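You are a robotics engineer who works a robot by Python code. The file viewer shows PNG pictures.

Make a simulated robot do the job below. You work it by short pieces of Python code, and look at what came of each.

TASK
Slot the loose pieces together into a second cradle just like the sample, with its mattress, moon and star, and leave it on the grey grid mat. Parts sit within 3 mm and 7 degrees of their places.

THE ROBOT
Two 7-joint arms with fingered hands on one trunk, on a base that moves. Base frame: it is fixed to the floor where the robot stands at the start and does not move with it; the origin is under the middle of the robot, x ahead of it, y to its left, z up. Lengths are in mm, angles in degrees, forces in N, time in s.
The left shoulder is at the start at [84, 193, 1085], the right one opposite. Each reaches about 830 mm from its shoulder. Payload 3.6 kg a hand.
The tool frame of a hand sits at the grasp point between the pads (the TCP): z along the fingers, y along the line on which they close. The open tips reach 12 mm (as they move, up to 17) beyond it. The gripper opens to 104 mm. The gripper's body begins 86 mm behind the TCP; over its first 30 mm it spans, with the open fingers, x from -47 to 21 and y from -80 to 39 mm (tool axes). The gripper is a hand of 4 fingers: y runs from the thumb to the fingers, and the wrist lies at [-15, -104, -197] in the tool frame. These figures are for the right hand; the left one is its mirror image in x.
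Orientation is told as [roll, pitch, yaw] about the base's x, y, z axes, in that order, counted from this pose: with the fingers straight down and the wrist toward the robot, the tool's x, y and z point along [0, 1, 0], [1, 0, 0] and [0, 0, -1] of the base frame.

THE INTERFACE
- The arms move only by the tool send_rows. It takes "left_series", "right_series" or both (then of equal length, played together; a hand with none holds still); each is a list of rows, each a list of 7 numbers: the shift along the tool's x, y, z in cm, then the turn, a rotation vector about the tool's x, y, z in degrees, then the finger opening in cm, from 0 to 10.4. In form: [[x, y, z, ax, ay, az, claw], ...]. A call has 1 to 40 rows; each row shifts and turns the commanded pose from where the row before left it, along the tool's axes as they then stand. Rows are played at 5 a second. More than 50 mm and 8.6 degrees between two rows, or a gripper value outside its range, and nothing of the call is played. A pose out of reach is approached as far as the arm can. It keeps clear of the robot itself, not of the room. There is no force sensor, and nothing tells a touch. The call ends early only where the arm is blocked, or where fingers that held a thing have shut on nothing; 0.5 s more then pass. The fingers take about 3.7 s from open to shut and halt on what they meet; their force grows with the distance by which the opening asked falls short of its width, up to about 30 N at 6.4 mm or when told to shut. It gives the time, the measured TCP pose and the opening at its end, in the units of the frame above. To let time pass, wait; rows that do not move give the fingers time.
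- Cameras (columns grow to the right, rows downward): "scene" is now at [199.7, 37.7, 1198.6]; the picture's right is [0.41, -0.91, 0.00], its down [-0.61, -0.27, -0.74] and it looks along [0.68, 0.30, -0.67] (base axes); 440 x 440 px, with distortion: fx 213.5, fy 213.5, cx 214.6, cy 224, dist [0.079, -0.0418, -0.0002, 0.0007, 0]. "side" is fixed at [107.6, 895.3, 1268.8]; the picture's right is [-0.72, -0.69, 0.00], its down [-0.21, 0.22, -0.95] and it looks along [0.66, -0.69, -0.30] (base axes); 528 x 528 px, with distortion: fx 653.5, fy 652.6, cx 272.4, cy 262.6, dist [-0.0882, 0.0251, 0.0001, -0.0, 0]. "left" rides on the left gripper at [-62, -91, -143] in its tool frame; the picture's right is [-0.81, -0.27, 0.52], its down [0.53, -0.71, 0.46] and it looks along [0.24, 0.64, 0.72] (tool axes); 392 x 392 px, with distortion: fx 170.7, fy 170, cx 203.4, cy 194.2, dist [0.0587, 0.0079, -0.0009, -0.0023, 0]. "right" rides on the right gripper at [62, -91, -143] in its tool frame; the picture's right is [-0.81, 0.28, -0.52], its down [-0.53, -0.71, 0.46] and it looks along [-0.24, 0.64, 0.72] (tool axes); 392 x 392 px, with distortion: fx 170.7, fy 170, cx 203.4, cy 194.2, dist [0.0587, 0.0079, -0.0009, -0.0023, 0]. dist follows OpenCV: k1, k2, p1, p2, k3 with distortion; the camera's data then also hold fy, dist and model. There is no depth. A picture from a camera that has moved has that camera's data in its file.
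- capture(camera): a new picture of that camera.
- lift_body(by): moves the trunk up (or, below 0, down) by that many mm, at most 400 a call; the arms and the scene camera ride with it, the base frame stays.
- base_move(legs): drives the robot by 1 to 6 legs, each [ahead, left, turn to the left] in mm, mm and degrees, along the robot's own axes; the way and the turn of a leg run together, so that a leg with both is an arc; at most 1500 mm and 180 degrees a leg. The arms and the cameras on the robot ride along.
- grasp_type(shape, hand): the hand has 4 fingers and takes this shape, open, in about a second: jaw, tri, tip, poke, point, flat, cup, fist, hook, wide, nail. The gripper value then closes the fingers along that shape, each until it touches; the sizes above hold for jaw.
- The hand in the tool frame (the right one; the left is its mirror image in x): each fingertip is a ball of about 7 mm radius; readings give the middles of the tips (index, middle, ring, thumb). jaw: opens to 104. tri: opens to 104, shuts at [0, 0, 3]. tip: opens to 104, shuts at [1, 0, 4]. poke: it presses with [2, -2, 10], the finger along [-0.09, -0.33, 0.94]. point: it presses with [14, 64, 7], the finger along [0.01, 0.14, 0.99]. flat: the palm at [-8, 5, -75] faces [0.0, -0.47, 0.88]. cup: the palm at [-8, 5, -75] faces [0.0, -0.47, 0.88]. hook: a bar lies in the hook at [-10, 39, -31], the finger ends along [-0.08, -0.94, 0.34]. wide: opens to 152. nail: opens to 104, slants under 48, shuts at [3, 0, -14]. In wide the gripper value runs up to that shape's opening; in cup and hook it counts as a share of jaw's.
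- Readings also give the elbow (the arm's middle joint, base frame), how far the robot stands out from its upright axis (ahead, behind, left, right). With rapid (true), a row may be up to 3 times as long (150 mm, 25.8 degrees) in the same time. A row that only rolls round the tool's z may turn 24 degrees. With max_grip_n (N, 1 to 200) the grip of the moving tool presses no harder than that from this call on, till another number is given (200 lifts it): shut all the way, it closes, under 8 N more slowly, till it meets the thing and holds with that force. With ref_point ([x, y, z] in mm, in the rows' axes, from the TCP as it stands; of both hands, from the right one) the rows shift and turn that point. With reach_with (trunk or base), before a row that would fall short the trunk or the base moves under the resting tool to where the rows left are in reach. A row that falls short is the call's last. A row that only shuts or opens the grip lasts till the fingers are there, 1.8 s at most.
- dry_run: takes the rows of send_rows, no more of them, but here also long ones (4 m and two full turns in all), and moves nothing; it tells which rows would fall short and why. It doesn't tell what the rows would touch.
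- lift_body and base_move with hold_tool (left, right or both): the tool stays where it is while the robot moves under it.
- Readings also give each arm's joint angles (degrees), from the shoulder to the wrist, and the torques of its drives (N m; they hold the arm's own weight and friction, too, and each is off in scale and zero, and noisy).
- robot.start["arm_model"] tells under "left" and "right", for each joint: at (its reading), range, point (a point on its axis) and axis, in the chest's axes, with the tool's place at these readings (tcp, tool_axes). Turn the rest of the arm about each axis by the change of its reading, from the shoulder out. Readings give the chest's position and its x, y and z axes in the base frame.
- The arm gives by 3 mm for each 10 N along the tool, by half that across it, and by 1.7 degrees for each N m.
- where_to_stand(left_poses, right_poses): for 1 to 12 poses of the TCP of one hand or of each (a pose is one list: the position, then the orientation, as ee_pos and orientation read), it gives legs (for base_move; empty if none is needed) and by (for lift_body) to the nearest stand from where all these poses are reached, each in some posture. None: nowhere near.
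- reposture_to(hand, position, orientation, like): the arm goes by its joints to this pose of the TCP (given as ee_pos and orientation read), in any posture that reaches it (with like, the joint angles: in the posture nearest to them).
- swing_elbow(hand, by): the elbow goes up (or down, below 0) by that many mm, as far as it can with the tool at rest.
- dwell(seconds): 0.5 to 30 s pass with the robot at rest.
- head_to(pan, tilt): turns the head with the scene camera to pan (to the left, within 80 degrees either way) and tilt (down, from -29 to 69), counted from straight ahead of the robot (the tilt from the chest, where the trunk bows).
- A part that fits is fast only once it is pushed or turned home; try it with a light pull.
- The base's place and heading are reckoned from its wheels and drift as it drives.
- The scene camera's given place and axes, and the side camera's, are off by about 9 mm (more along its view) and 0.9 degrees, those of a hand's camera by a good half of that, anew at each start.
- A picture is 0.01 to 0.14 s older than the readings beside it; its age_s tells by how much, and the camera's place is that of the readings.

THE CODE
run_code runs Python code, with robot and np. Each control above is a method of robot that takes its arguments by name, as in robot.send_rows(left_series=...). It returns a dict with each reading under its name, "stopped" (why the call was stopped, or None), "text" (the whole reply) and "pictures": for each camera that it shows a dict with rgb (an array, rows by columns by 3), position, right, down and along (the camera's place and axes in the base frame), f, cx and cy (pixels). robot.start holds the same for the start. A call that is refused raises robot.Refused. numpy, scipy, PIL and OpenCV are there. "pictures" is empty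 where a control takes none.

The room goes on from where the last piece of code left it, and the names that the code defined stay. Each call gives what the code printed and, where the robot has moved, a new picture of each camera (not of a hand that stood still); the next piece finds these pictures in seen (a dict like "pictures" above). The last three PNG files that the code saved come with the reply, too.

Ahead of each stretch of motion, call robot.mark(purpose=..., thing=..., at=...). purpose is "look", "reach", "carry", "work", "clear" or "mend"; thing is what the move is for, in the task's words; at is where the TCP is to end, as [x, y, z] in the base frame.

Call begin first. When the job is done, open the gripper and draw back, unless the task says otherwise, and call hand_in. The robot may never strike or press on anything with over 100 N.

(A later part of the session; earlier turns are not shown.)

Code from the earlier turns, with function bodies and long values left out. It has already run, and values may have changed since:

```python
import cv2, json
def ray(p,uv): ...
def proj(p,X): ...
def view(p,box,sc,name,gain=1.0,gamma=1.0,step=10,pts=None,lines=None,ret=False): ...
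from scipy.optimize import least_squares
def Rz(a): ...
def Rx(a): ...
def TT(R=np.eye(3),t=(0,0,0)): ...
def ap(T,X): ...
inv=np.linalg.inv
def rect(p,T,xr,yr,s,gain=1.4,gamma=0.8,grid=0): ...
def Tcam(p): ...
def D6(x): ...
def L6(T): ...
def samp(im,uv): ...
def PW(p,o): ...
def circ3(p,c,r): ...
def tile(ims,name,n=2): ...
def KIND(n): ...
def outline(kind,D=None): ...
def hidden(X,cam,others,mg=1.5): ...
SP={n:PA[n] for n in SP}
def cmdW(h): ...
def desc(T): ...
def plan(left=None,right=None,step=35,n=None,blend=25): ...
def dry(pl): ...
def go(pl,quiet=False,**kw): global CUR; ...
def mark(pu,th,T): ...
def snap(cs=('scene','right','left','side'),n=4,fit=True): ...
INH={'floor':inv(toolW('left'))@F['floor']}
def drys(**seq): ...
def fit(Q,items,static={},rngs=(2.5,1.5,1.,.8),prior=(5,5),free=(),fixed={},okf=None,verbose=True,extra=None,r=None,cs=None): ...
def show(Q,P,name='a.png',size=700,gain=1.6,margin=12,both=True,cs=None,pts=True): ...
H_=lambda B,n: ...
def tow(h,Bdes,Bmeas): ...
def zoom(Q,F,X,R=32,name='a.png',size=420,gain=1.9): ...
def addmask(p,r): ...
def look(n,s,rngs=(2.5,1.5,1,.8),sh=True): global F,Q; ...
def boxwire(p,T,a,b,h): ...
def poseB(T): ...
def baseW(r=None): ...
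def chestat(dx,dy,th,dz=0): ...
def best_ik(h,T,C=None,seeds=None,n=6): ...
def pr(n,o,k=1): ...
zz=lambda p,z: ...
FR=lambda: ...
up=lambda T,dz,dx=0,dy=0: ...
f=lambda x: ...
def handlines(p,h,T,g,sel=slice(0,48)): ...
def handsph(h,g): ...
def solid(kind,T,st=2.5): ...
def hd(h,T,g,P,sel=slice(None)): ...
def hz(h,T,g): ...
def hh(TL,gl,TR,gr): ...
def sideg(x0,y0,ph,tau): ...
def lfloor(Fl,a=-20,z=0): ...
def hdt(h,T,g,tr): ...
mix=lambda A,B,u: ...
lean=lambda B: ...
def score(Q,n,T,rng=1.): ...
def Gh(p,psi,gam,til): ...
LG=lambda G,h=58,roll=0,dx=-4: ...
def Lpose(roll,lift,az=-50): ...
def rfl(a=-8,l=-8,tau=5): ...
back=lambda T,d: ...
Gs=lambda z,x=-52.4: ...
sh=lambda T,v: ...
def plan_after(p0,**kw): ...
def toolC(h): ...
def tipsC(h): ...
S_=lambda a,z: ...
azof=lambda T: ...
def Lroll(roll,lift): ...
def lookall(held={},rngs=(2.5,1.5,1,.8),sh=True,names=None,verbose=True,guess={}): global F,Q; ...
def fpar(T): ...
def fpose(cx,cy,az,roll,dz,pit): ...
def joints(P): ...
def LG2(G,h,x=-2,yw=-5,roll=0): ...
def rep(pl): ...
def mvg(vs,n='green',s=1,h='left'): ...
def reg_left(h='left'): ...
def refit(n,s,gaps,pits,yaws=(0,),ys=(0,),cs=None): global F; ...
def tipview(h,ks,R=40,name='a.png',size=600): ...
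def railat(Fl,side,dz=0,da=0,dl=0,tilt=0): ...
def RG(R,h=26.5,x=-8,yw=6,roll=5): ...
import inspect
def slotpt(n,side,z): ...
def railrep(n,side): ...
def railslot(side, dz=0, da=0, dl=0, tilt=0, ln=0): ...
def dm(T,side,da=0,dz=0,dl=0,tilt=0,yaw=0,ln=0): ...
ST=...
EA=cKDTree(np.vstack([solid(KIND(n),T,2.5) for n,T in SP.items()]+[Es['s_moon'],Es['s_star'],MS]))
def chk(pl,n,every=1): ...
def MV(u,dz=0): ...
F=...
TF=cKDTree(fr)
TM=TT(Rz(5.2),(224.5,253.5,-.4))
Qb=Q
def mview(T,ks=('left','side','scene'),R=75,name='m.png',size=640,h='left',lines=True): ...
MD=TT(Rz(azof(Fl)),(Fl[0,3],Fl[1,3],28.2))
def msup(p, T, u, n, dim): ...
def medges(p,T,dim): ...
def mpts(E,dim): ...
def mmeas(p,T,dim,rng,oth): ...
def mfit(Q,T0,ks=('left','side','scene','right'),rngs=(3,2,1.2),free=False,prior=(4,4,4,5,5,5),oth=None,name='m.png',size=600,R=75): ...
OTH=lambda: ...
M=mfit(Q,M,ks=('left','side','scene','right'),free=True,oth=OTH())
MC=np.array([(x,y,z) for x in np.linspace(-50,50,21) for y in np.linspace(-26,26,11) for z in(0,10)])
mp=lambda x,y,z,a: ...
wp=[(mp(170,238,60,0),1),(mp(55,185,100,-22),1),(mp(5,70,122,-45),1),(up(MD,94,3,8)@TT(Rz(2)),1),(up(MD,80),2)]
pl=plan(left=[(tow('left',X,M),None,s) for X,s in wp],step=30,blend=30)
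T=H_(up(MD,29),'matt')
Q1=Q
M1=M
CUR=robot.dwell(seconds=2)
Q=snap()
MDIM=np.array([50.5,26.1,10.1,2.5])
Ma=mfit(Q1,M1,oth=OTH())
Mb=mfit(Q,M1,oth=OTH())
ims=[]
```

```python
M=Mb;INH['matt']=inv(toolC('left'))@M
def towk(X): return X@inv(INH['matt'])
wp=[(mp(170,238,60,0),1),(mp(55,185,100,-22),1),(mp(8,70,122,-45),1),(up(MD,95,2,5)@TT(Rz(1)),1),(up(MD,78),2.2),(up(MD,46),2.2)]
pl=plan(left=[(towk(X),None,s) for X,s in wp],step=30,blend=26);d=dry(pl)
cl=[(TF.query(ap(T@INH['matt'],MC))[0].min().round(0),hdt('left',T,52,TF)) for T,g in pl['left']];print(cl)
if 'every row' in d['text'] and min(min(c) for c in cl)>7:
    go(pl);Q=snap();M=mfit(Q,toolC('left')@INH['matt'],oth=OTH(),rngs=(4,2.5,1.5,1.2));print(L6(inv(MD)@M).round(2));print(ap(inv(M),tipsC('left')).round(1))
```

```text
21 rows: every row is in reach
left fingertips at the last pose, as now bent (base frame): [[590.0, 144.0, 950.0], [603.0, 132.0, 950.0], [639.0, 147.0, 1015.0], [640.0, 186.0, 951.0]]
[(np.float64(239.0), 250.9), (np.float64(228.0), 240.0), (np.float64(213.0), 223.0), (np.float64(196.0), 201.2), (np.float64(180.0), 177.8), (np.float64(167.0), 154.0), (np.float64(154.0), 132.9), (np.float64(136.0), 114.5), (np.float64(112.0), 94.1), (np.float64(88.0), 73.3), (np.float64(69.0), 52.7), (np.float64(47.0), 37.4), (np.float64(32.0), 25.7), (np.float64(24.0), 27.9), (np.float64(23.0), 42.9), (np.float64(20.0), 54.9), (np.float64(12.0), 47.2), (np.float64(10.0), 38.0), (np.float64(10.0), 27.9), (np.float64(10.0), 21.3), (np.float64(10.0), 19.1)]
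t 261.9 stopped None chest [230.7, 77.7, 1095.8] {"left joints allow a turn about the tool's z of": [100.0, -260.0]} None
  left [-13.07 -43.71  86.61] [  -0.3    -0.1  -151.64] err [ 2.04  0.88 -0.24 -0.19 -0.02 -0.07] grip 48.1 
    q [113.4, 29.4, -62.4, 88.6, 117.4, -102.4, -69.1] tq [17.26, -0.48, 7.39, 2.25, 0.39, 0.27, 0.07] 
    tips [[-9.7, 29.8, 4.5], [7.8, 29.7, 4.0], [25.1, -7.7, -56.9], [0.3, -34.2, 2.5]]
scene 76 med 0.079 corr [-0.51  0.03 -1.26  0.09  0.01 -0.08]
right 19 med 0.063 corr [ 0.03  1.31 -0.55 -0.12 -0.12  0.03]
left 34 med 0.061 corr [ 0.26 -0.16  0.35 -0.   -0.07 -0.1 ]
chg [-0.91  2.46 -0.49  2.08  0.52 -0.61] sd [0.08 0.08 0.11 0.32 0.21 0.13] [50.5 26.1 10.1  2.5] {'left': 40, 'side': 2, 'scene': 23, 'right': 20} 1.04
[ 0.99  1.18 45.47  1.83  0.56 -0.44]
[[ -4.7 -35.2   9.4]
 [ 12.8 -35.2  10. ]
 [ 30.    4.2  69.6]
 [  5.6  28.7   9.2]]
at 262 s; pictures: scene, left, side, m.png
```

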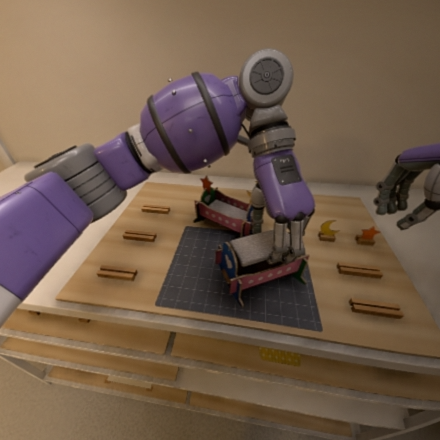

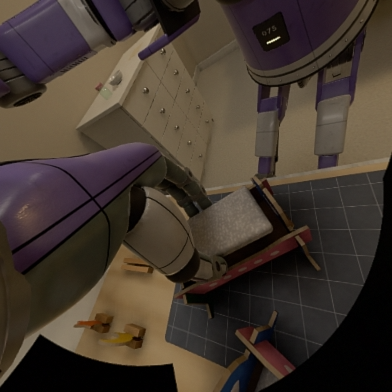

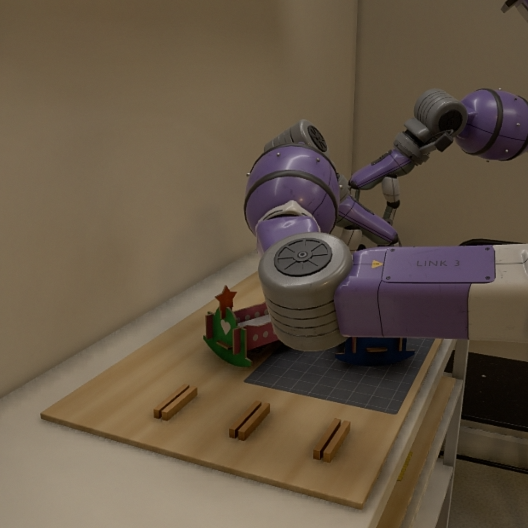

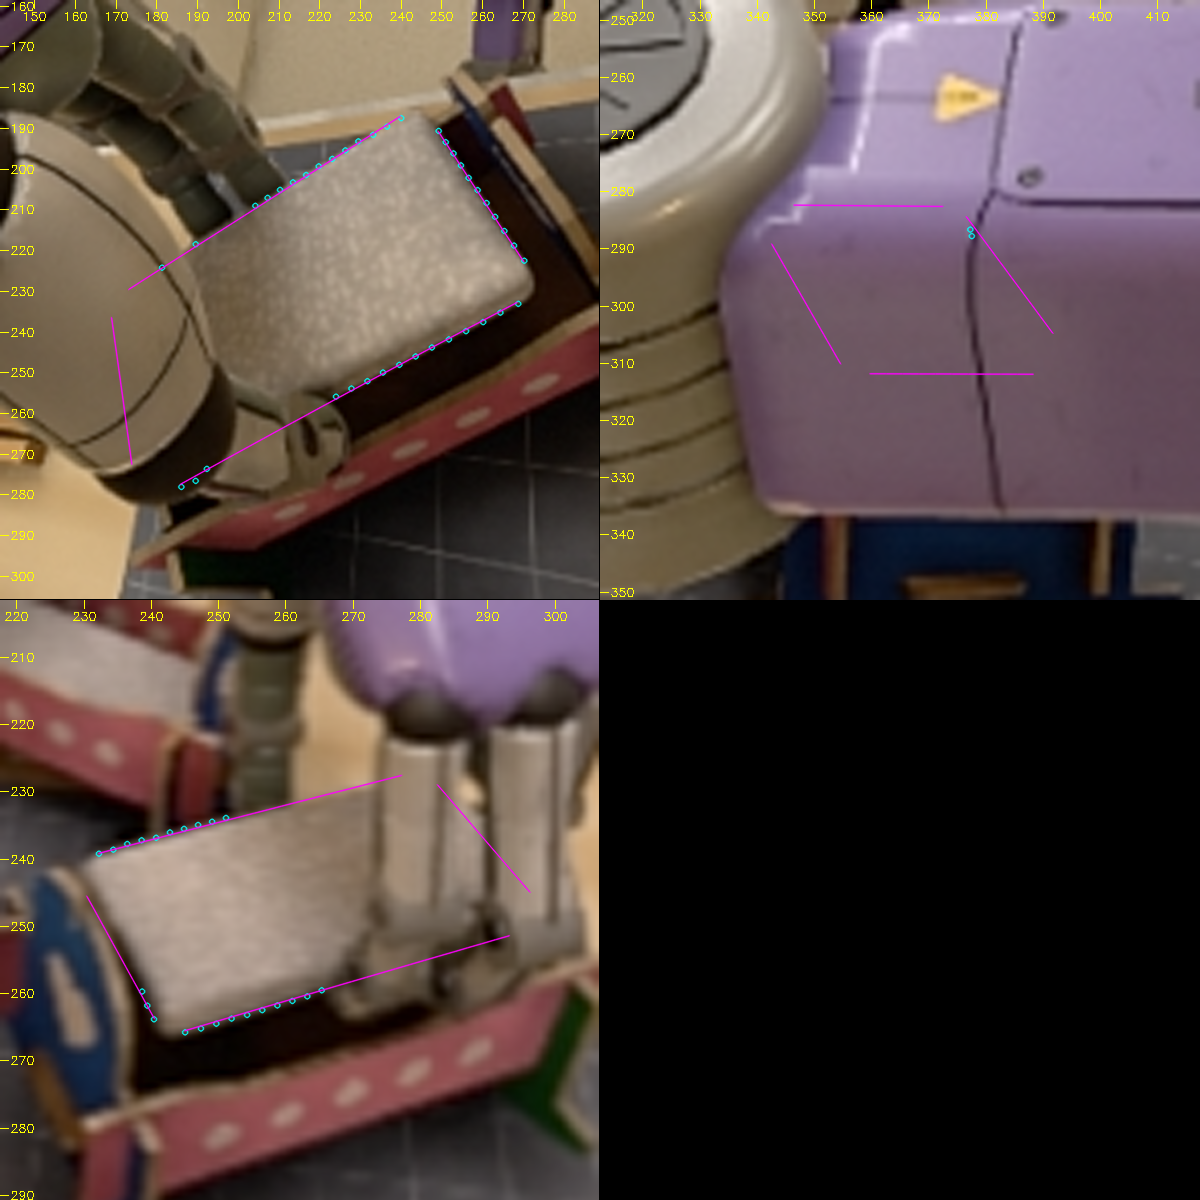

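```python
F1=dict(F)
Q=snap(('scene','right','left'));F=fit(Q,F1,static=ST,extra=joints,rngs=(2.5,1.5,1,.8),prior=(.4,.4))
print(fpar(F['floor']),fpar(F1['floor']))
def cframe(F):
    g,b=ap(F['green'],[(0,28.2,0)])[0],ap(F['blue'],[(0,28.2,0)])[0];x=(g-b)/np.linalg.norm(g-b);z=F['green'][:3,1]+F['blue'][:3,1];z-=x*(z@x);z/=np.linalg.norm(z);return TT(np.c_[x,np.cross(z,x),z],(g+b)/2)
print(L6(inv(MD)@cframe(F)).round(2))
for k in Q: print(k,L6(inv(Q[k]['kin'])@Tcam(Q[k])).round(2))
M=mfit(Q,M,ks=('left','scene','right'),oth=OTH(),rngs=(2.5,1.5,1.2),free=True);print(L6(inv(cframe(F))@M).round(2));print(ap(inv(M),tipsC('left')).round(1))
view(Q['right'],(0,80,130,260),6,'b.png',1.6,.8,lines=boxwire(Q['right'],M,50.5,26,10)+[(circ3(Q['right'],t,7),(255,0,255)) for t in tipsC('left')[[0,1,3]]])
SF=cframe({'green':SP['s_green'],'blue':SP['s_blue']})
ims=[]
for p in(Qb['right'],Qb['left'],Qb['scene'],Q1['right'],Q1['scene']):
    im=rect(p,SF@TT(t=(0,0,9)),(-70,70),(-40,40),5,1.4,.85);cv2.rectangle(im,(100,70),(600,330),(0,255,255),1);ims.append(im)
tile(ims,'c.png',2)
```

```text
scene 76 med 0.073 corr [-0.45  0.02 -1.24  0.09  0.01 -0.08]
right 19 med 0.067 corr [ 0.04  1.26 -0.55 -0.13 -0.13  0.02]
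left 36 med 0.058 corr [ 0.26 -0.23  0.38 -0.02 -0.06 -0.09]
floor [-12.28 -36.54  26.07] chg [ 0.43 -0.13  0.02  0.04 -0.11  0.16] sd [0.13 0.22 0.18 0.19 0.18 0.21] {'right': (4, 0.2)}
blue [-41.89  16.19  -0.74] chg [ 0.03 -0.15 -0.07  0.15  0.17 -0.1 ] sd [0.29 0.31 0.2  0.18 0.15 0.21] {'scene': (31, 0.6), 'left': (7, 0.6)}
green [ 17.06 -88.75  -0.41] chg [-0.03  0.08 -0.    0.09  0.01 -0.08] sd [0.15 0.13 0.1  0.1  0.08 0.15] {'scene': (9, 0.6), 'right': (48, 0.7), 'left': (8, 0.4)}
railB [-39.87 -52.26  25.5 ] chg [ 0.    0.05  0.04  0.59 -0.01  0.33] sd [0.18 0.23 0.12 0.16 0.16 0.28] {'scene': (53, 0.5), 'right': (29, 0.7)}
railA [ 15.21 -20.13  25.91] chg [ 0.05  0.2   0.11 -0.6   0.04  0.06] sd [0.13 0.32 0.09 0.09 0.09 0.28] {'scene': (5, 0.2), 'left': (62, 0.4)}
[-12.33 -36.33 -60.65  -0.13  -0.58  -0.15] [-12.36 -36.03 -60.81  -0.09  -0.6   -0.04]
[ 0.   -0.2  -0.58  0.13 -0.16  0.12]
scene [ 0.16 -0.31 -0.94  0.04 -0.05 -0.03]
right [-0.24  1.39 -0.31 -0.07 -0.13 -0.02]
left [-0.21 -0.28  0.56 -0.05  0.05 -0.13]
chg [ 0.26 -0.35  0.31 -0.   -0.72 -0.37] sd [0.09 0.08 0.22 0.32 0.25 0.14] [50.75 26.25 10.13  2.5 ] {'left': 37, 'scene': 23, 'right': 20} 0.55
[ 1.38  1.11 46.34  1.7  -0.   -0.94]
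[[ -4.5 -35.    9.1]
 [ 13.  -34.9   9.4]
 [ 30.8   4.5  68.9]
 [  5.4  29.    8.8]]
at 262 s; pictures: m.png, b.png, c.png
```

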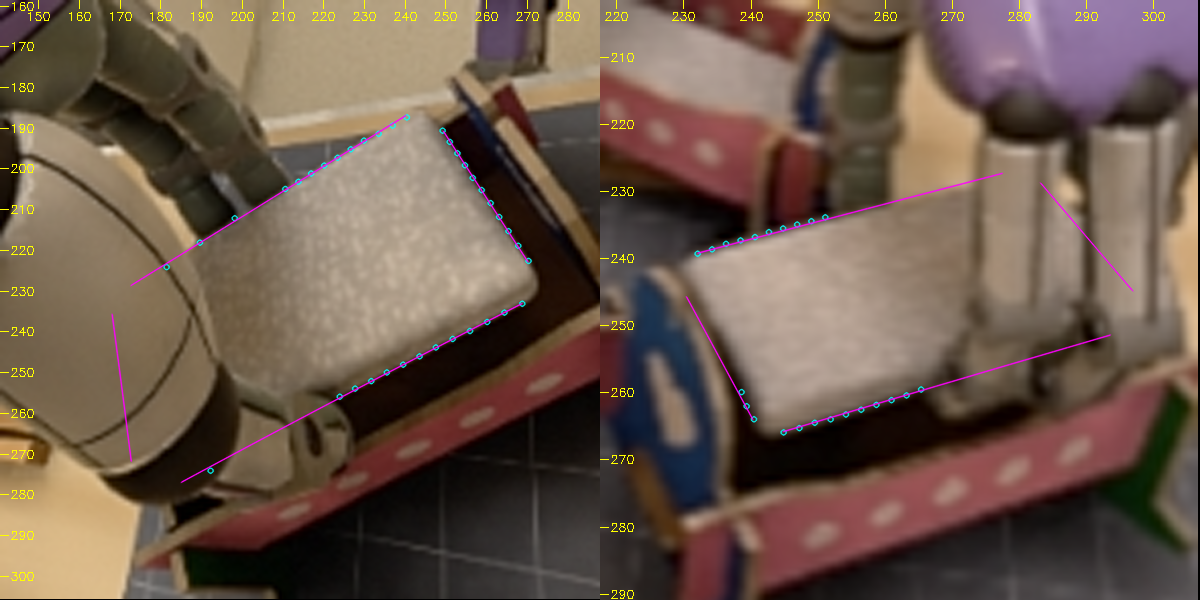

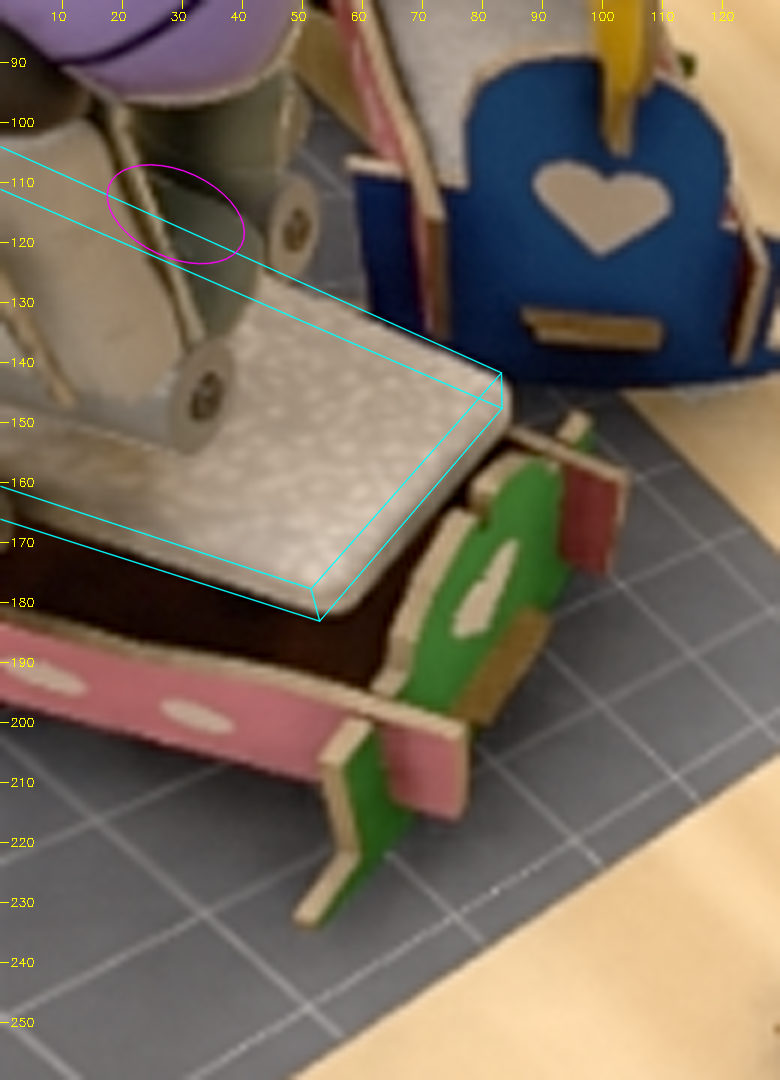

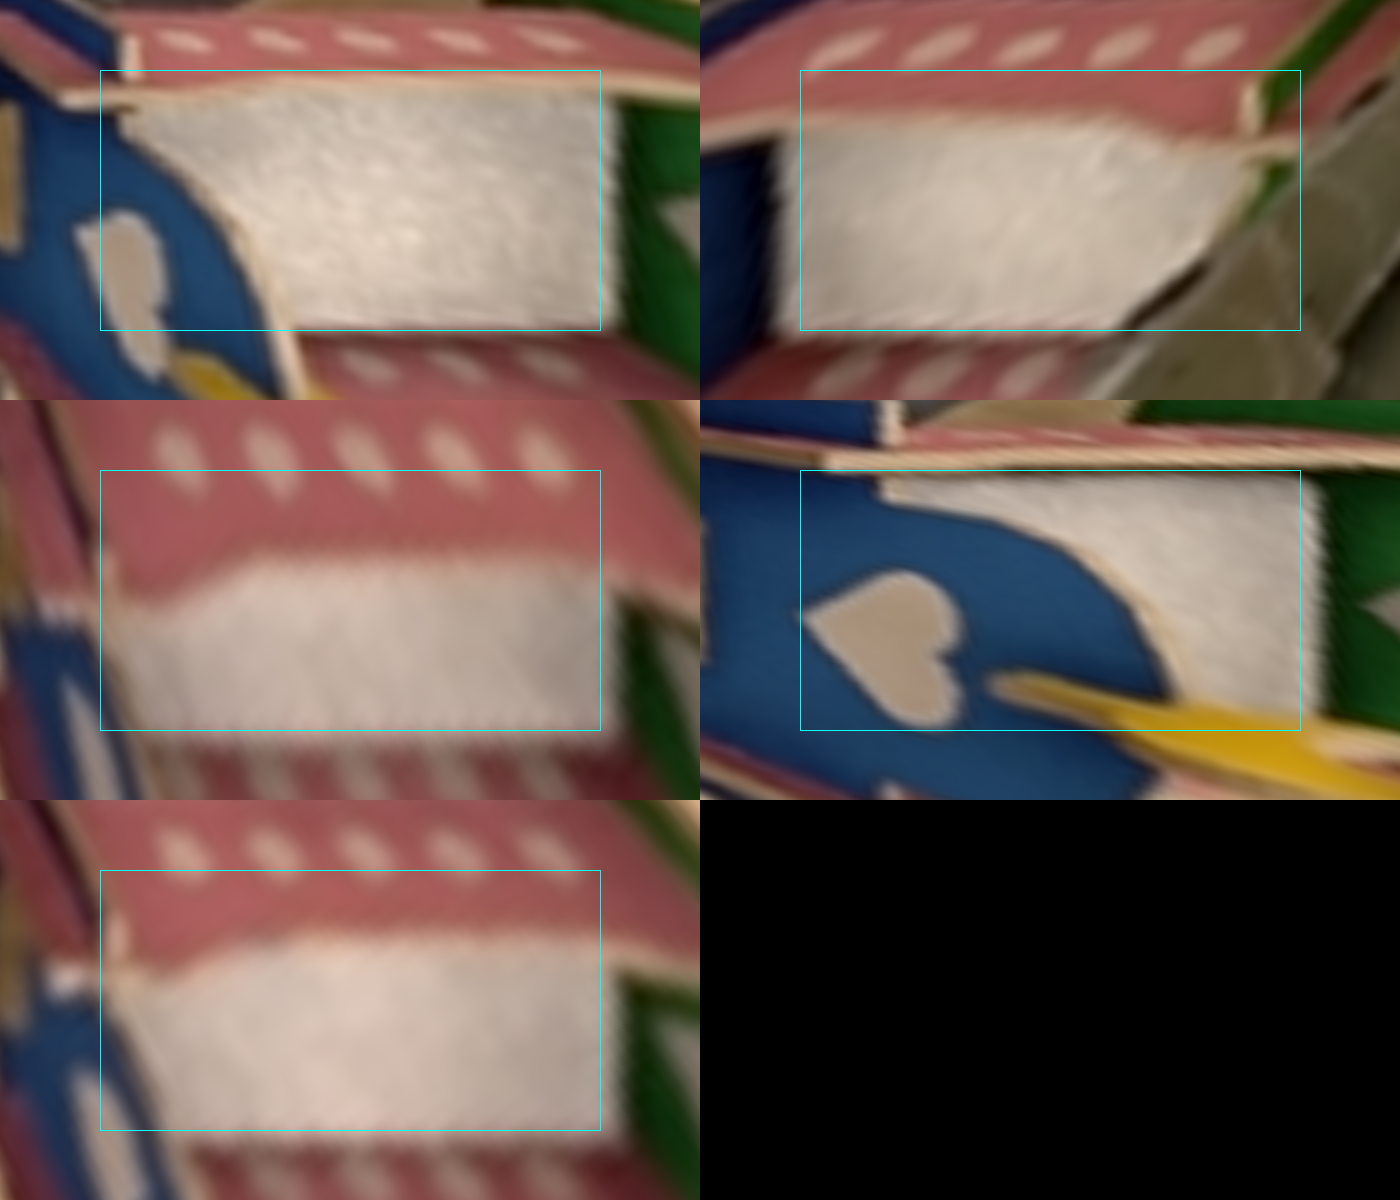

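```python
CF=cframe(F);INH['matt']=inv(toolC('left'))@M
Tg=tow('left',CF@TT(Rx(.6),(0,0,29.8)),M)
pl=plan(left=[(Tg,None)],step=6);d=dry(pl)
if 'every row' in d['text']:
    go(pl);Q=snap(('scene','right','left'));F=fit(Q,F,static=ST,extra=joints,rngs=(2.5,1.5,1,.8),prior=(.4,.4),verbose=False);print(fpar(F['floor']))
    M=mfit(Q,toolC('left')@INH['matt'],ks=('left','scene','right'),oth=OTH(),rngs=(2.5,1.5,1.2),free=True,prior=(2,2,2,1.5,1.5,1.5));print(L6(inv(cframe(F))@M).round(2));print(ap(inv(cframe(F)),tipsC('left')).round(1))
    view(Q['right'],(0,80,130,260),6,'b.png',1.6,.8,lines=boxwire(Q['right'],M,50.5,26,10))
```

```text
5 rows: every row is in reach
left fingertips at the last pose, as now bent (base frame): [[589.0, 144.0, 934.0], [601.0, 132.0, 934.0], [639.0, 150.0, 994.0], [638.0, 186.0, 934.0]]
t 263.2 stopped None chest [230.6, 77.7, 1095.8] {"left joints allow a turn about the tool's z of": [110.0, -260.0]} None
  left [-16.28 -40.77  71.41] [  -0.1    -1.1  -150.54] err [-0.84  1.52 -1.46 -0.09  0.17 -0.23] grip 48.1 
    q [110.9, 30.5, -62.3, 89.7, 116.6, -100.6, -69.6] tq [17.31, -0.64, 7.32, 2.1, 0.4, 0.19, 0.12] 
    tips [[-9.7, 29.8, 4.5], [7.8, 29.7, 4.0], [25.1, -7.7, -56.9], [0.3, -34.2, 2.5]]
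scene 76 med 0.07 corr [-0.58 -0.05 -1.2   0.08  0.02 -0.08]
right 19 med 0.063 corr [ 0.04  1.26 -0.57 -0.11 -0.12  0.03]
left 39 med 0.061 corr [ 0.62 -0.26 -0.66 -0.12  0.19 -0.02]
[-12.26 -36.39 -60.59  -0.1   -0.57  -0.07]
chg [ 0.   -1.27 -1.28 -0.28 -0.3  -0.22] sd [2.   0.08 0.22 0.28 0.26 0.15] [50.5  26.14 10.13  2.5 ] {'left': 26, 'scene': 18, 'right': 7} 0.33
[-3.92 -0.46 30.08  0.48 -0.55 -0.2 ]
[[ -8.5 -34.4  39.9]
 [  9.  -34.2  40.4]
 [ 26.6   4.4 100.4]
 [  1.4  29.7  40.6]]
at 263 s; pictures: scene, left, side, m.png, b.png
```

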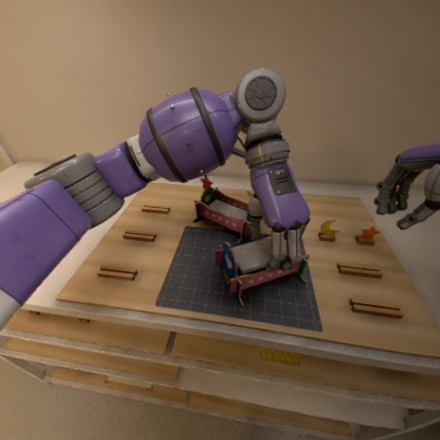

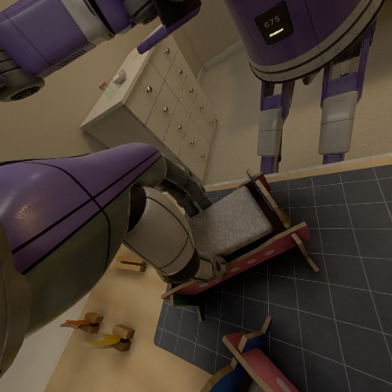

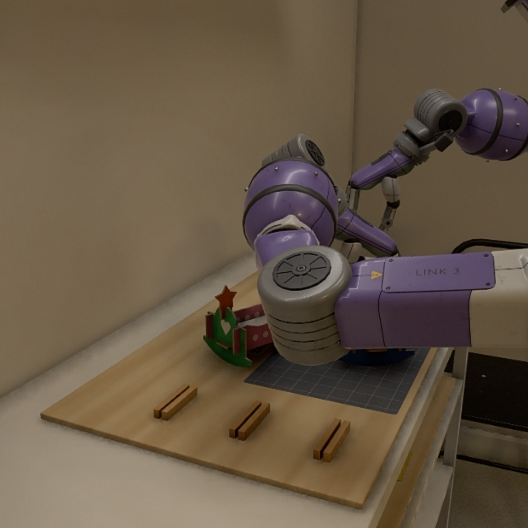

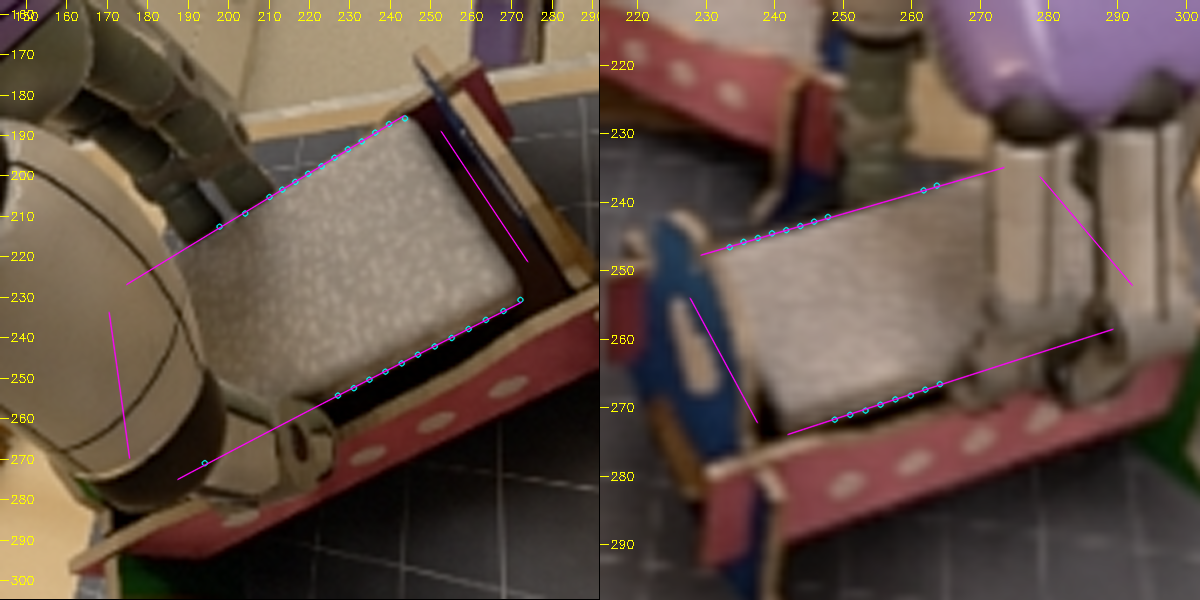

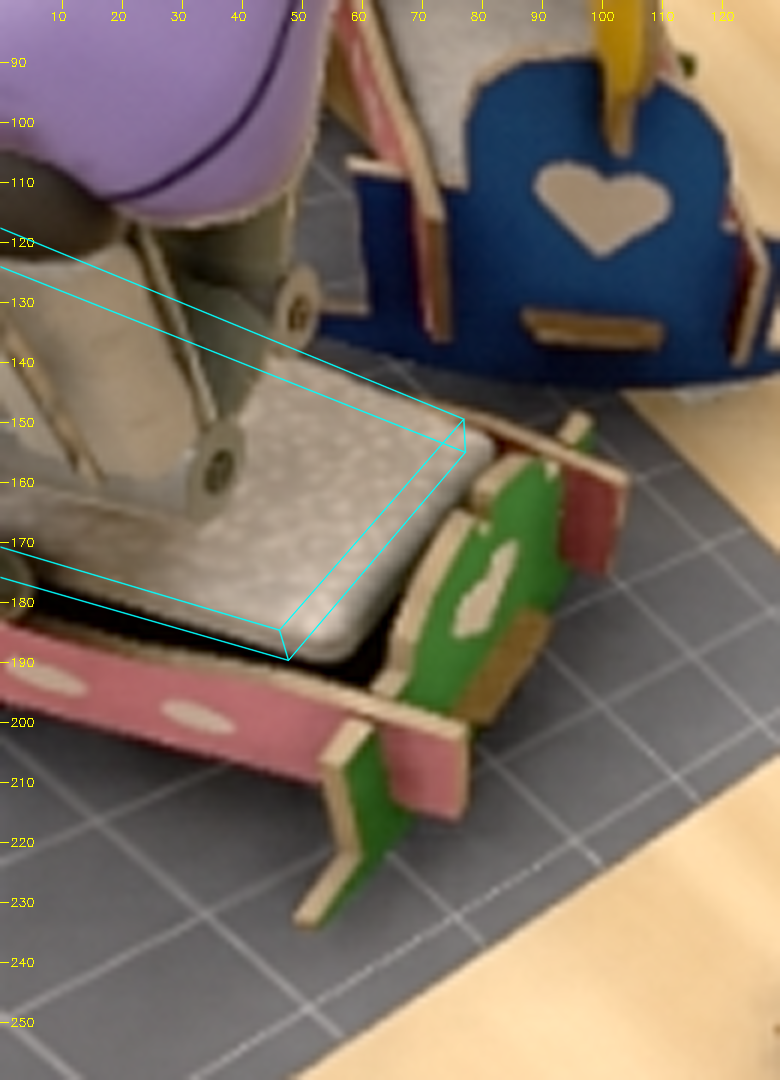

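```python
M=mfit(Q,M@TT(t=(3.8,0,0)),ks=('left','scene','right'),oth=OTH(),rngs=(3.5,2,1.2),free=True,prior=(3,2,2,1.5,1.5,1.5));print(L6(inv(cframe(F))@M).round(2));print(ap(inv(M),tipsC('left')).round(1))
view(Q['right'],(0,80,130,260),6,'b.png',1.6,.8,lines=boxwire(Q['right'],M,50.5,26,10))
show(Q,F,'c.png',gain=2.2)
for k in Q: print(k,L6(inv(Q[k]['kin'])@Tcam(Q[k])).round(2))
```

```text
chg [ 1.07  0.1  -0.22 -0.23  0.4   0.25] sd [0.12 0.08 0.22 0.26 0.26 0.14] [51.94 26.14 10.12  2.5 ] {'left': 36, 'scene': 19, 'right': 13} 0.31
[ 0.94 -0.37 29.9   0.25 -0.15  0.06]
[[ -9.4 -33.9  10.2]
 [  8.1 -33.8  10.6]
 [ 25.8   5.1  70.4]
 [  0.6  30.1  10.6]]
scene [-0.1  -0.57 -0.86  0.01 -0.03 -0.03]
right [-0.27  1.23 -0.35 -0.08 -0.11 -0.05]
left [ 0.75  0.15 -0.95 -0.01  0.12 -0.06]
at 263 s; pictures: m.png, b.png, c.png
```

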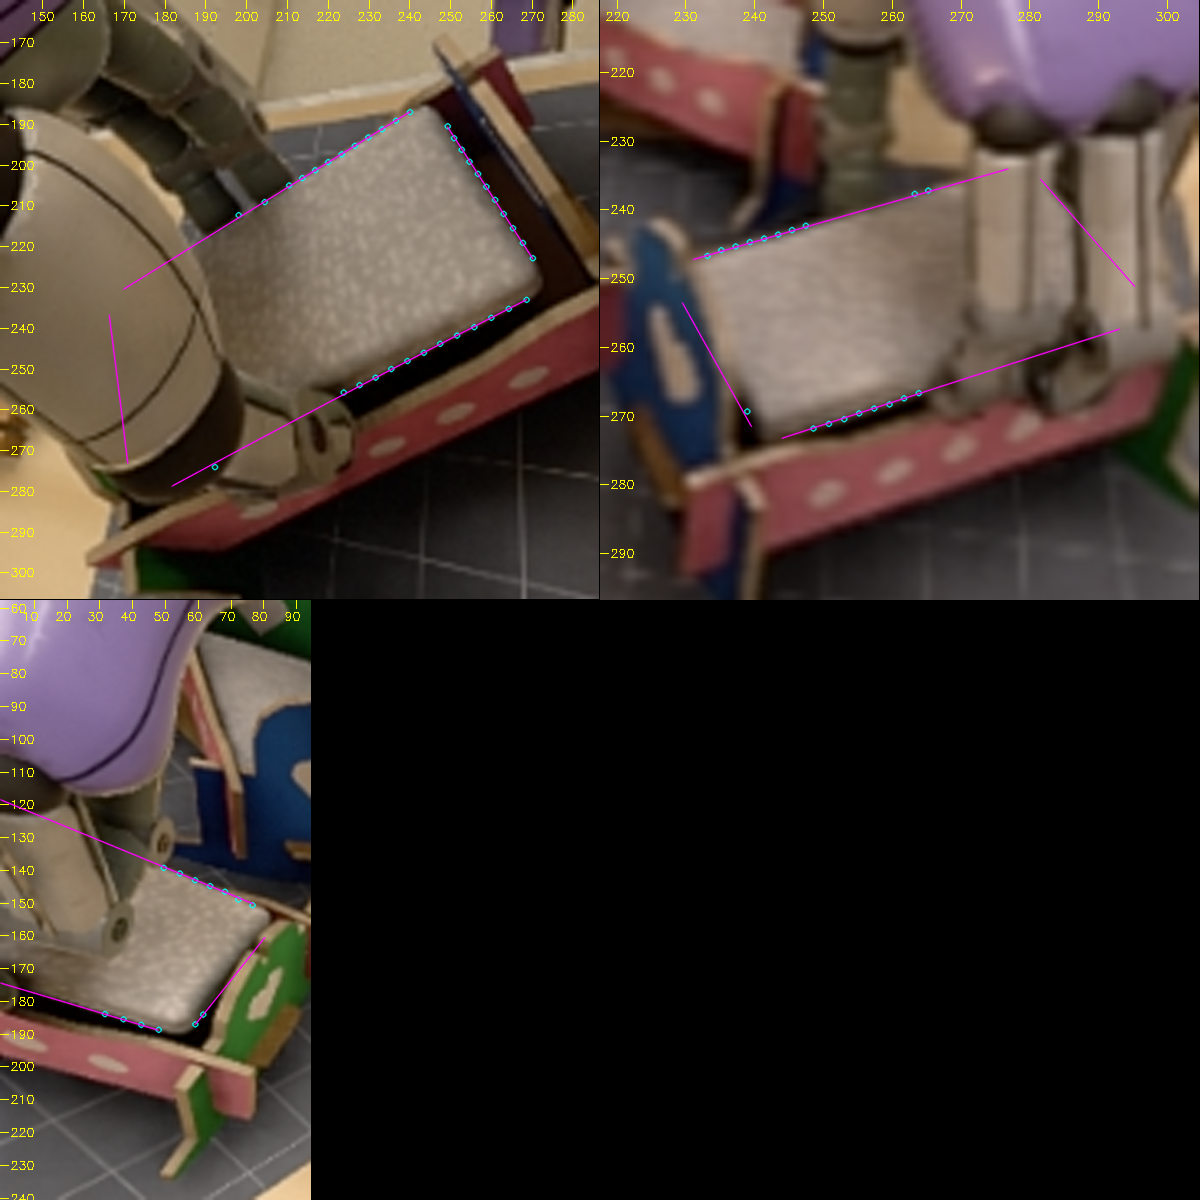

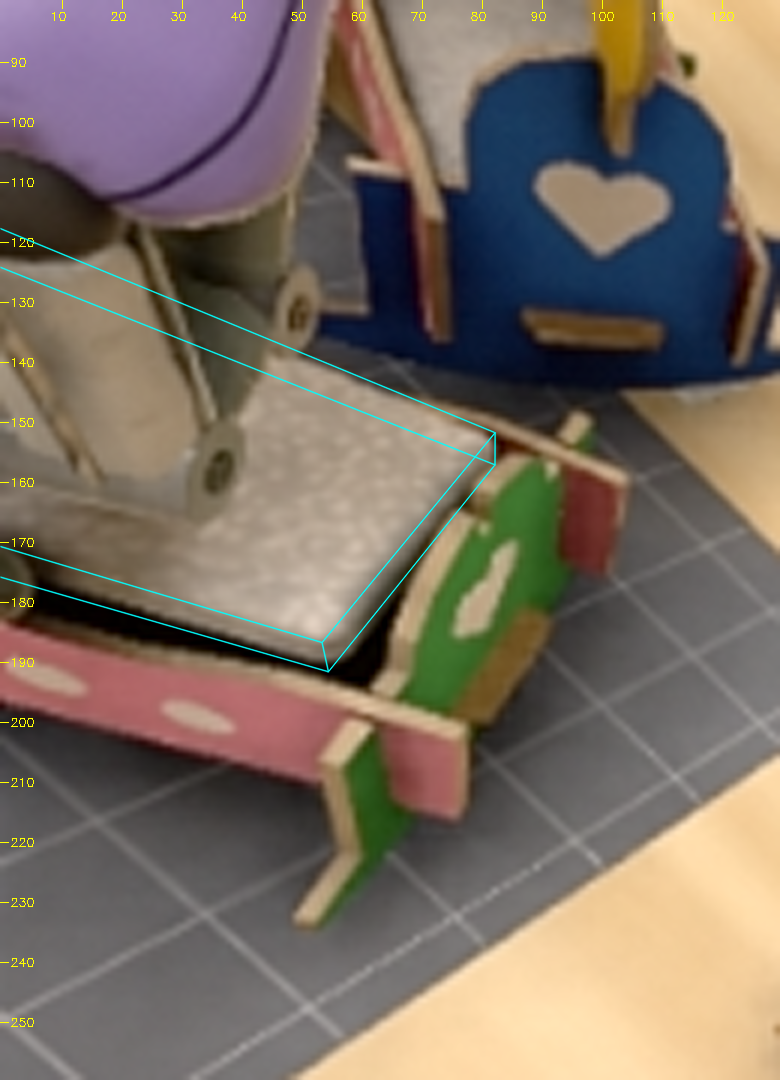

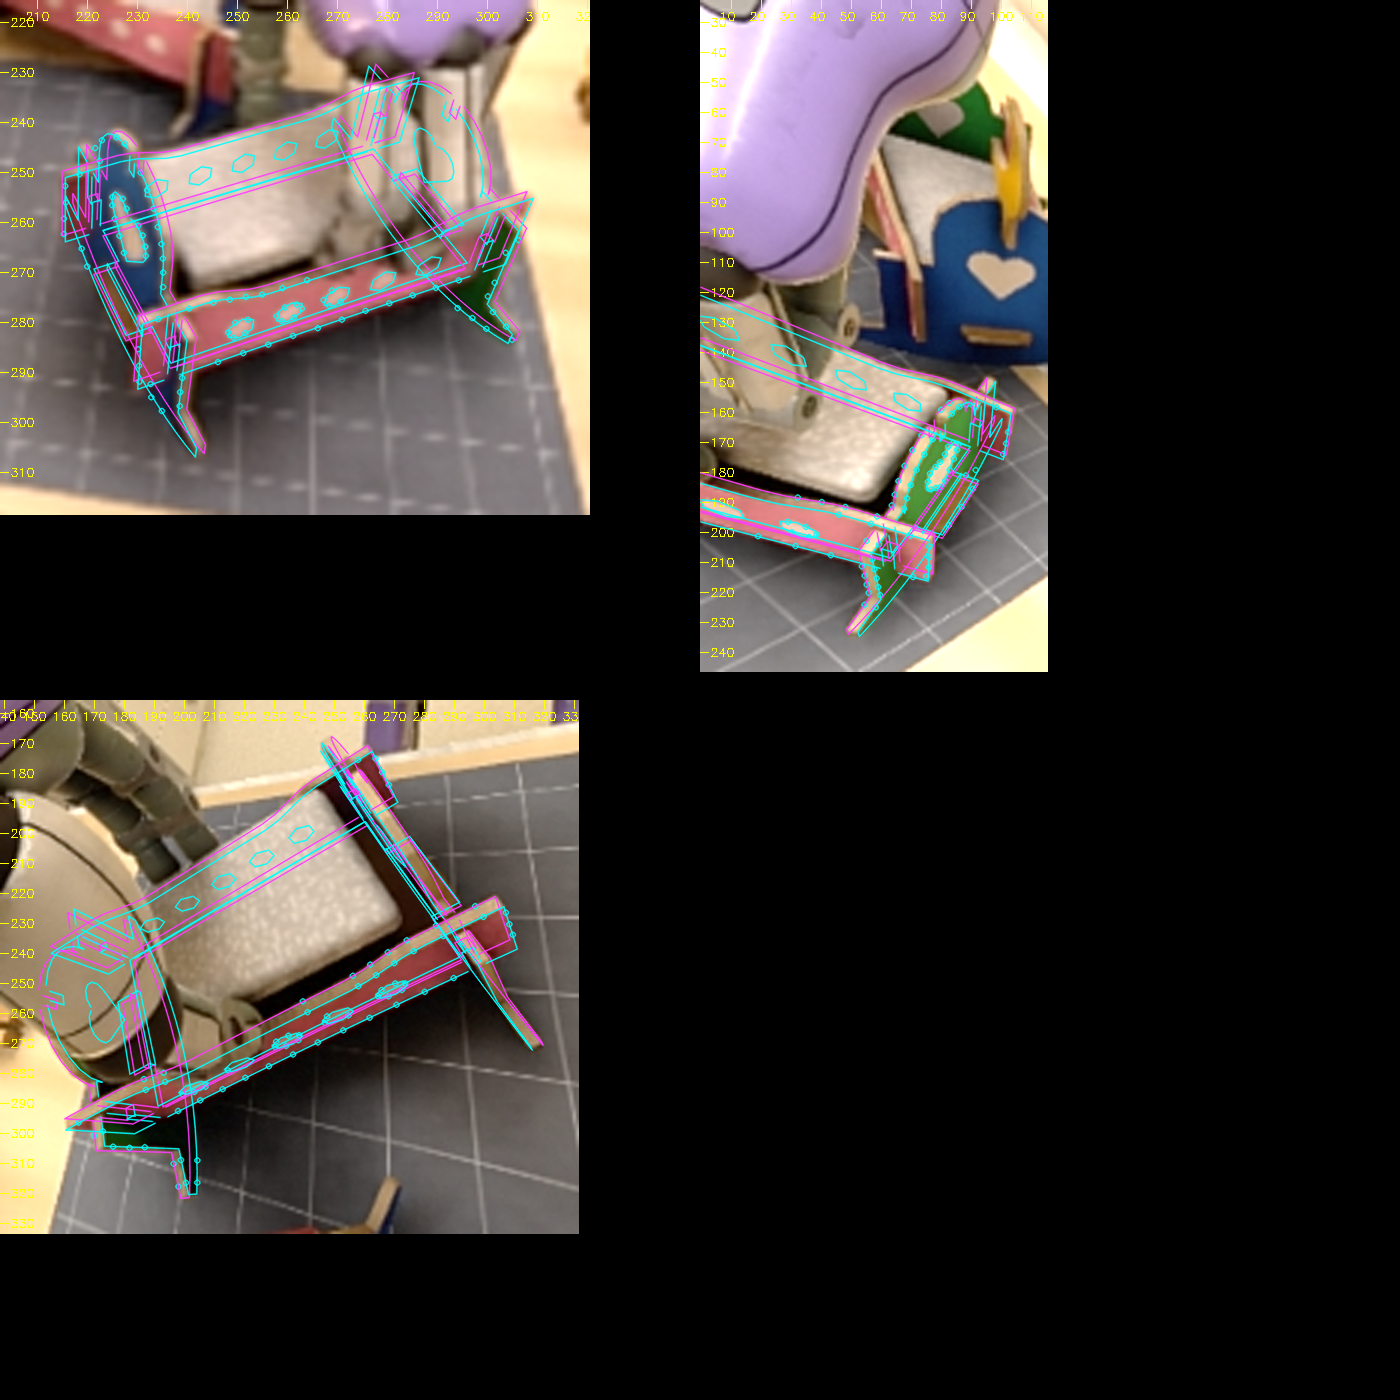

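```python
CL=cmdW('left');MDIM=np.array([50.8,26.15,10.1,2.5])
mark('clear','mattress',up(CL,40))
go({'left':[(CL,62.),(CL,62.)]})
Q=snap(('scene','right','left'));F=fit(Q,F,static=ST,extra=joints,rngs=(2.5,1.5,1,.8),prior=(1,1),verbose=False);print(fpar(F['floor']))
M=mfit(Q,cframe(F),ks=('left','scene','right'),oth=OTH(),rngs=(4,2.5,1.5,1.2),prior=(4,4,.3,.3,.3,4));print(L6(inv(cframe(F))@M).round(2))
```

```text
t 264.6 stopped None chest [230.6, 77.7, 1095.8] {"left joints allow a turn about the tool's z of": [110.0, -260.0]} None
  left [-16.22 -40.9   71.51] [  -0.1    -1.1  -150.64] err [-0.69  1.53 -1.56 -0.09  0.17 -0.13] grip 65.0 
    q [110.9, 30.5, -62.3, 89.6, 116.6, -100.6, -69.6] tq [17.42, -1.14, 7.38, 2.53, 0.46, 0.22, 0.12] 
    tips [[-9.4, 37.8, 5.0], [8.0, 37.8, 4.2], [25.0, -7.6, -55.2], [-1.0, -38.8, 3.4]]
scene 75 med 0.073 corr [-0.67 -0.04 -1.22  0.09  0.04 -0.08]
right 20 med 0.065 corr [ 0.05  1.05 -0.62 -0.13 -0.12 -0.03]
left 37 med 0.038 corr [ 0.97  0.19 -1.04  0.02  0.05 -0.04]
[-12.35 -36.37 -60.57  -0.1   -0.47  -0.  ]
chg [ 0.22 -0.6   1.23  0.04  0.27 -0.95] sd [0.09 0.09 0.12 0.3  0.24 0.17] [50.8  26.15 10.1   2.5 ] {'left': 30, 'scene': 17, 'right': 9} 0.46
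[ 0.22 -0.6   1.23  0.04  0.27 -0.95]
at 265 s; pictures: scene, left, side, m.png
```

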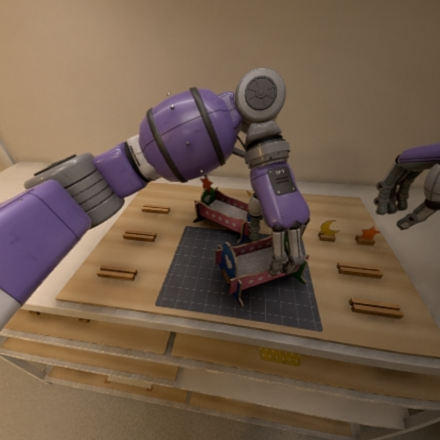

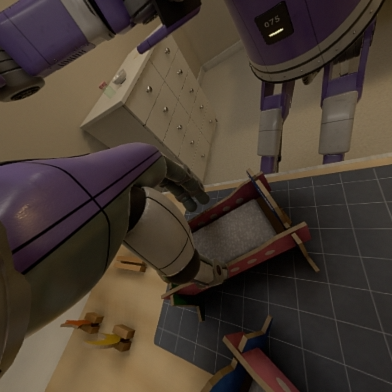

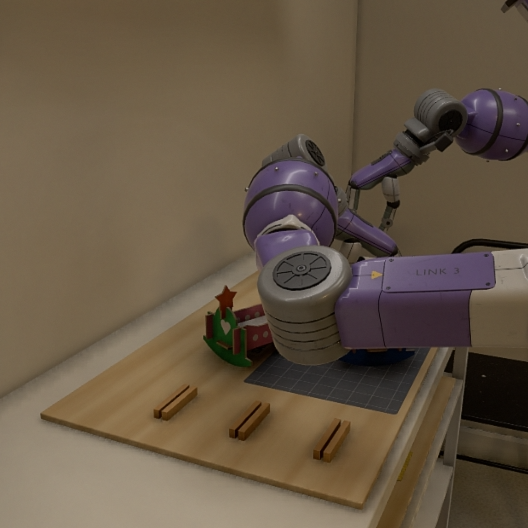

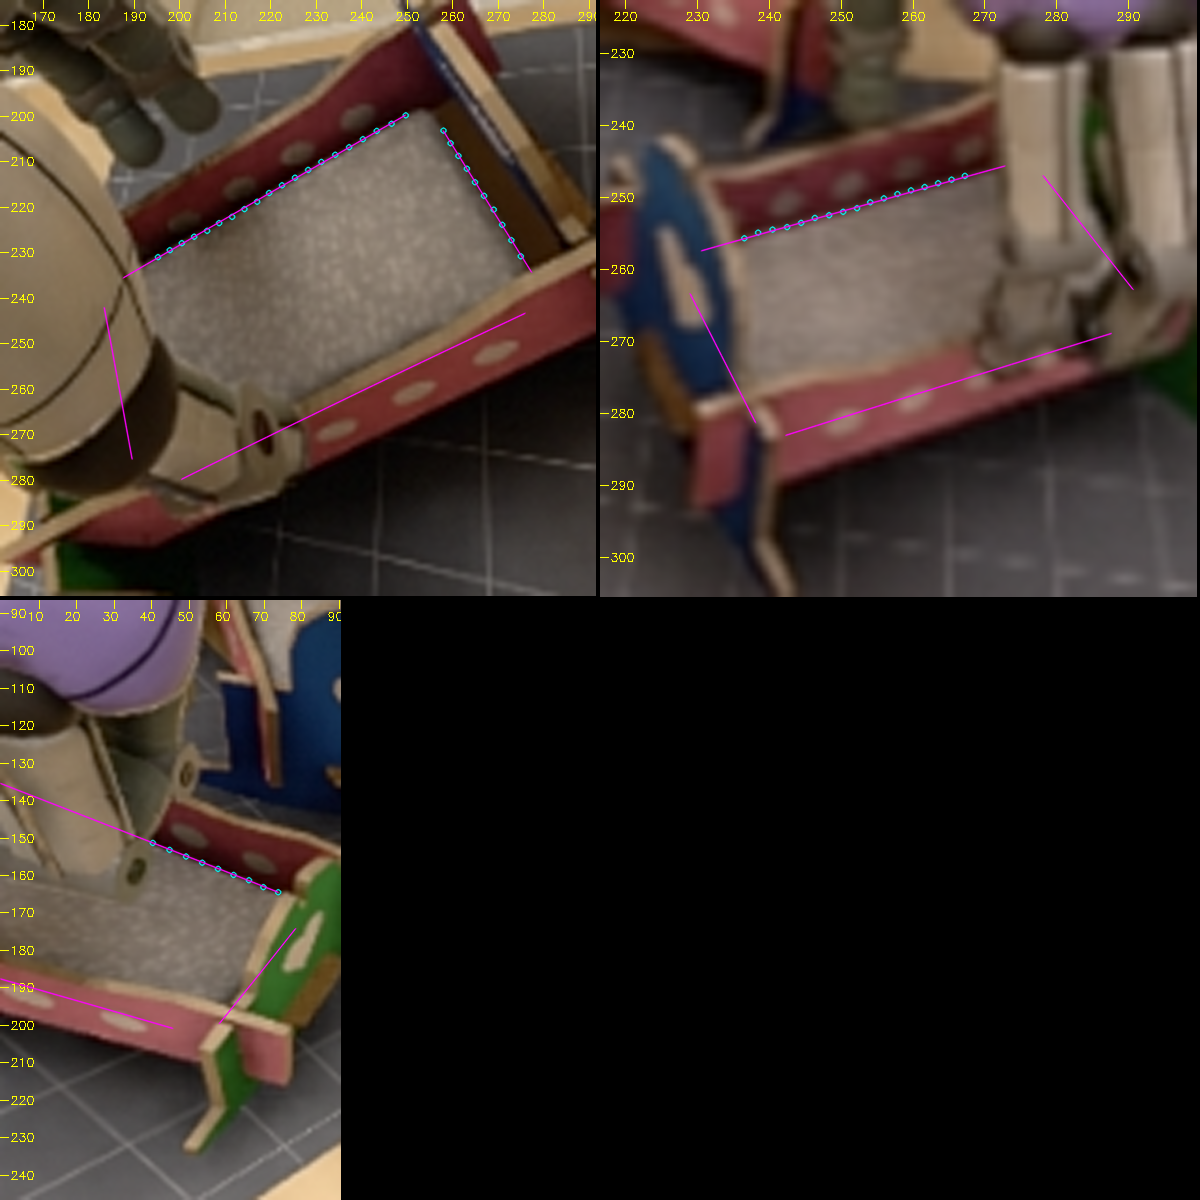

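```python
MREL=inv(cframe(F))@M
CL=cmdW('left');W1=up(CL,52,2,4);W2=PW((-12,55,140),(0,0,-110));W3=PW((-25,160,108),(0,0,-60))
pl=plan(left=[(W1,None,1.5),(W2,None),(W3,None)],step=35,blend=25);d=dry(pl)
cl=[(hdt('left',T,g,TF),hdt('left',T,g,EA)) for T,g in pl['left']];print(cl)
if 'every row' in d['text'] and min(c[1] for c in cl)>20 and min(c[0] for c in cl[2:])>15:
    mark('clear','mattress',W3);go(pl);lookall(verbose=False);railrep('railA',1);railrep('railB',-1)
    M=mfit(Q,cframe(F),ks=('left','scene','right'),oth=OTH(),rngs=(3,1.5,1.2),prior=(4,4,1,.3,.3,4));print(L6(inv(cframe(F))@M).round(2))
```

```text
19 rows: every row is in reach
left fingertips at the last pose, as now bent (base frame): [[561.0, 315.0, 971.0], [572.0, 327.0, 972.0], [549.0, 370.0, 1031.0], [508.0, 371.0, 973.0]]
[(7.5, 35.7), (20.3, 39.7), (40.5, 50.4), (51.0, 55.7), (43.7, 61.7), (36.6, 71.7), (30.9, 83.2), (27.1, 89.9), (26.5, 86.3), (27.7, 85.1), (27.9, 85.4), (31.4, 87.6), (37.3, 92.2), (44.4, 98.6), (53.5, 102.6), (64.8, 99.5), (75.0, 98.3), (79.9, 98.0), (81.6, 98.1)]
t 268.8 stopped None chest [230.7, 77.8, 1095.7] {"left joints allow a turn about the tool's z of": [190.0, -30.0]} None
  left [-23.28 158.42 106.51] [  0.2    0.   -60.04] err [ 0.7   2.23  1.49 -0.    0.2   0.04] grip 65.1 
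    q [106.2, 90.7, -53.0, 132.9, 103.9, -67.1, -0.4] tq [6.15, 1.87, 6.55, -0.14, -0.16, 0.64, 0.13] 
    tips [[-9.4, 37.8, 5.0], [8.0, 37.8, 4.2], [25.0, -7.6, -55.2], [-1.0, -38.8, 3.4]]
scene 78 med 0.077 corr [-0.62  0.07 -1.21  0.1   0.03 -0.08]
right 31 med 0.048 corr [ 0.22  0.95 -0.44 -0.14 -0.18 -0.04]
left 68 med 0.091 corr [ 0.11 -0.89  0.9   0.04  0.06 -0.07]
blue rel [-8.76  0.29  0.02  0.01 -0.11 -0.12] lean 0.0 low -0.5
green rel [-9.75 -2.66  0.01  0.02 -0.29 -0.37] lean -0.4 low -0.3
green slot mouth in rail frame [-60.    35.78   0.05] slot bottom [-60.    17.79   0.37]
blue slot mouth in rail frame [60.2  36.4  -0.71] slot bottom [60.33 18.4  -0.4 ]
rail lean -0.9 tilt -0.4 az 118.9 floor [-10.99 -35.64 -59.55  -0.08  -0.4   -0.1 ]
green slot mouth in rail frame [-59.62  36.38  -0.82] slot bottom [-59.82  18.38  -0.62]
blue slot mouth in rail frame [60.3  35.67 -0.44] slot bottom [60.23 17.68 -0.26]
rail lean -0.5 tilt 0.25 az 119.5 floor [-10.99 -35.64 -59.55  -0.08  -0.4   -0.1 ]
chg [ 3.62 -0.69  1.24  0.01  0.08 -1.11] sd [0.25 0.15 0.24 0.27 0.28 0.27] [50.8  26.15 10.1   2.5 ] {'left': 28, 'scene': 30, 'right': 15} 0.3
[ 3.62 -0.69  1.24  0.01  0.08 -1.11]
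at 269 s; pictures: scene, left, side, a.png, m.png
```

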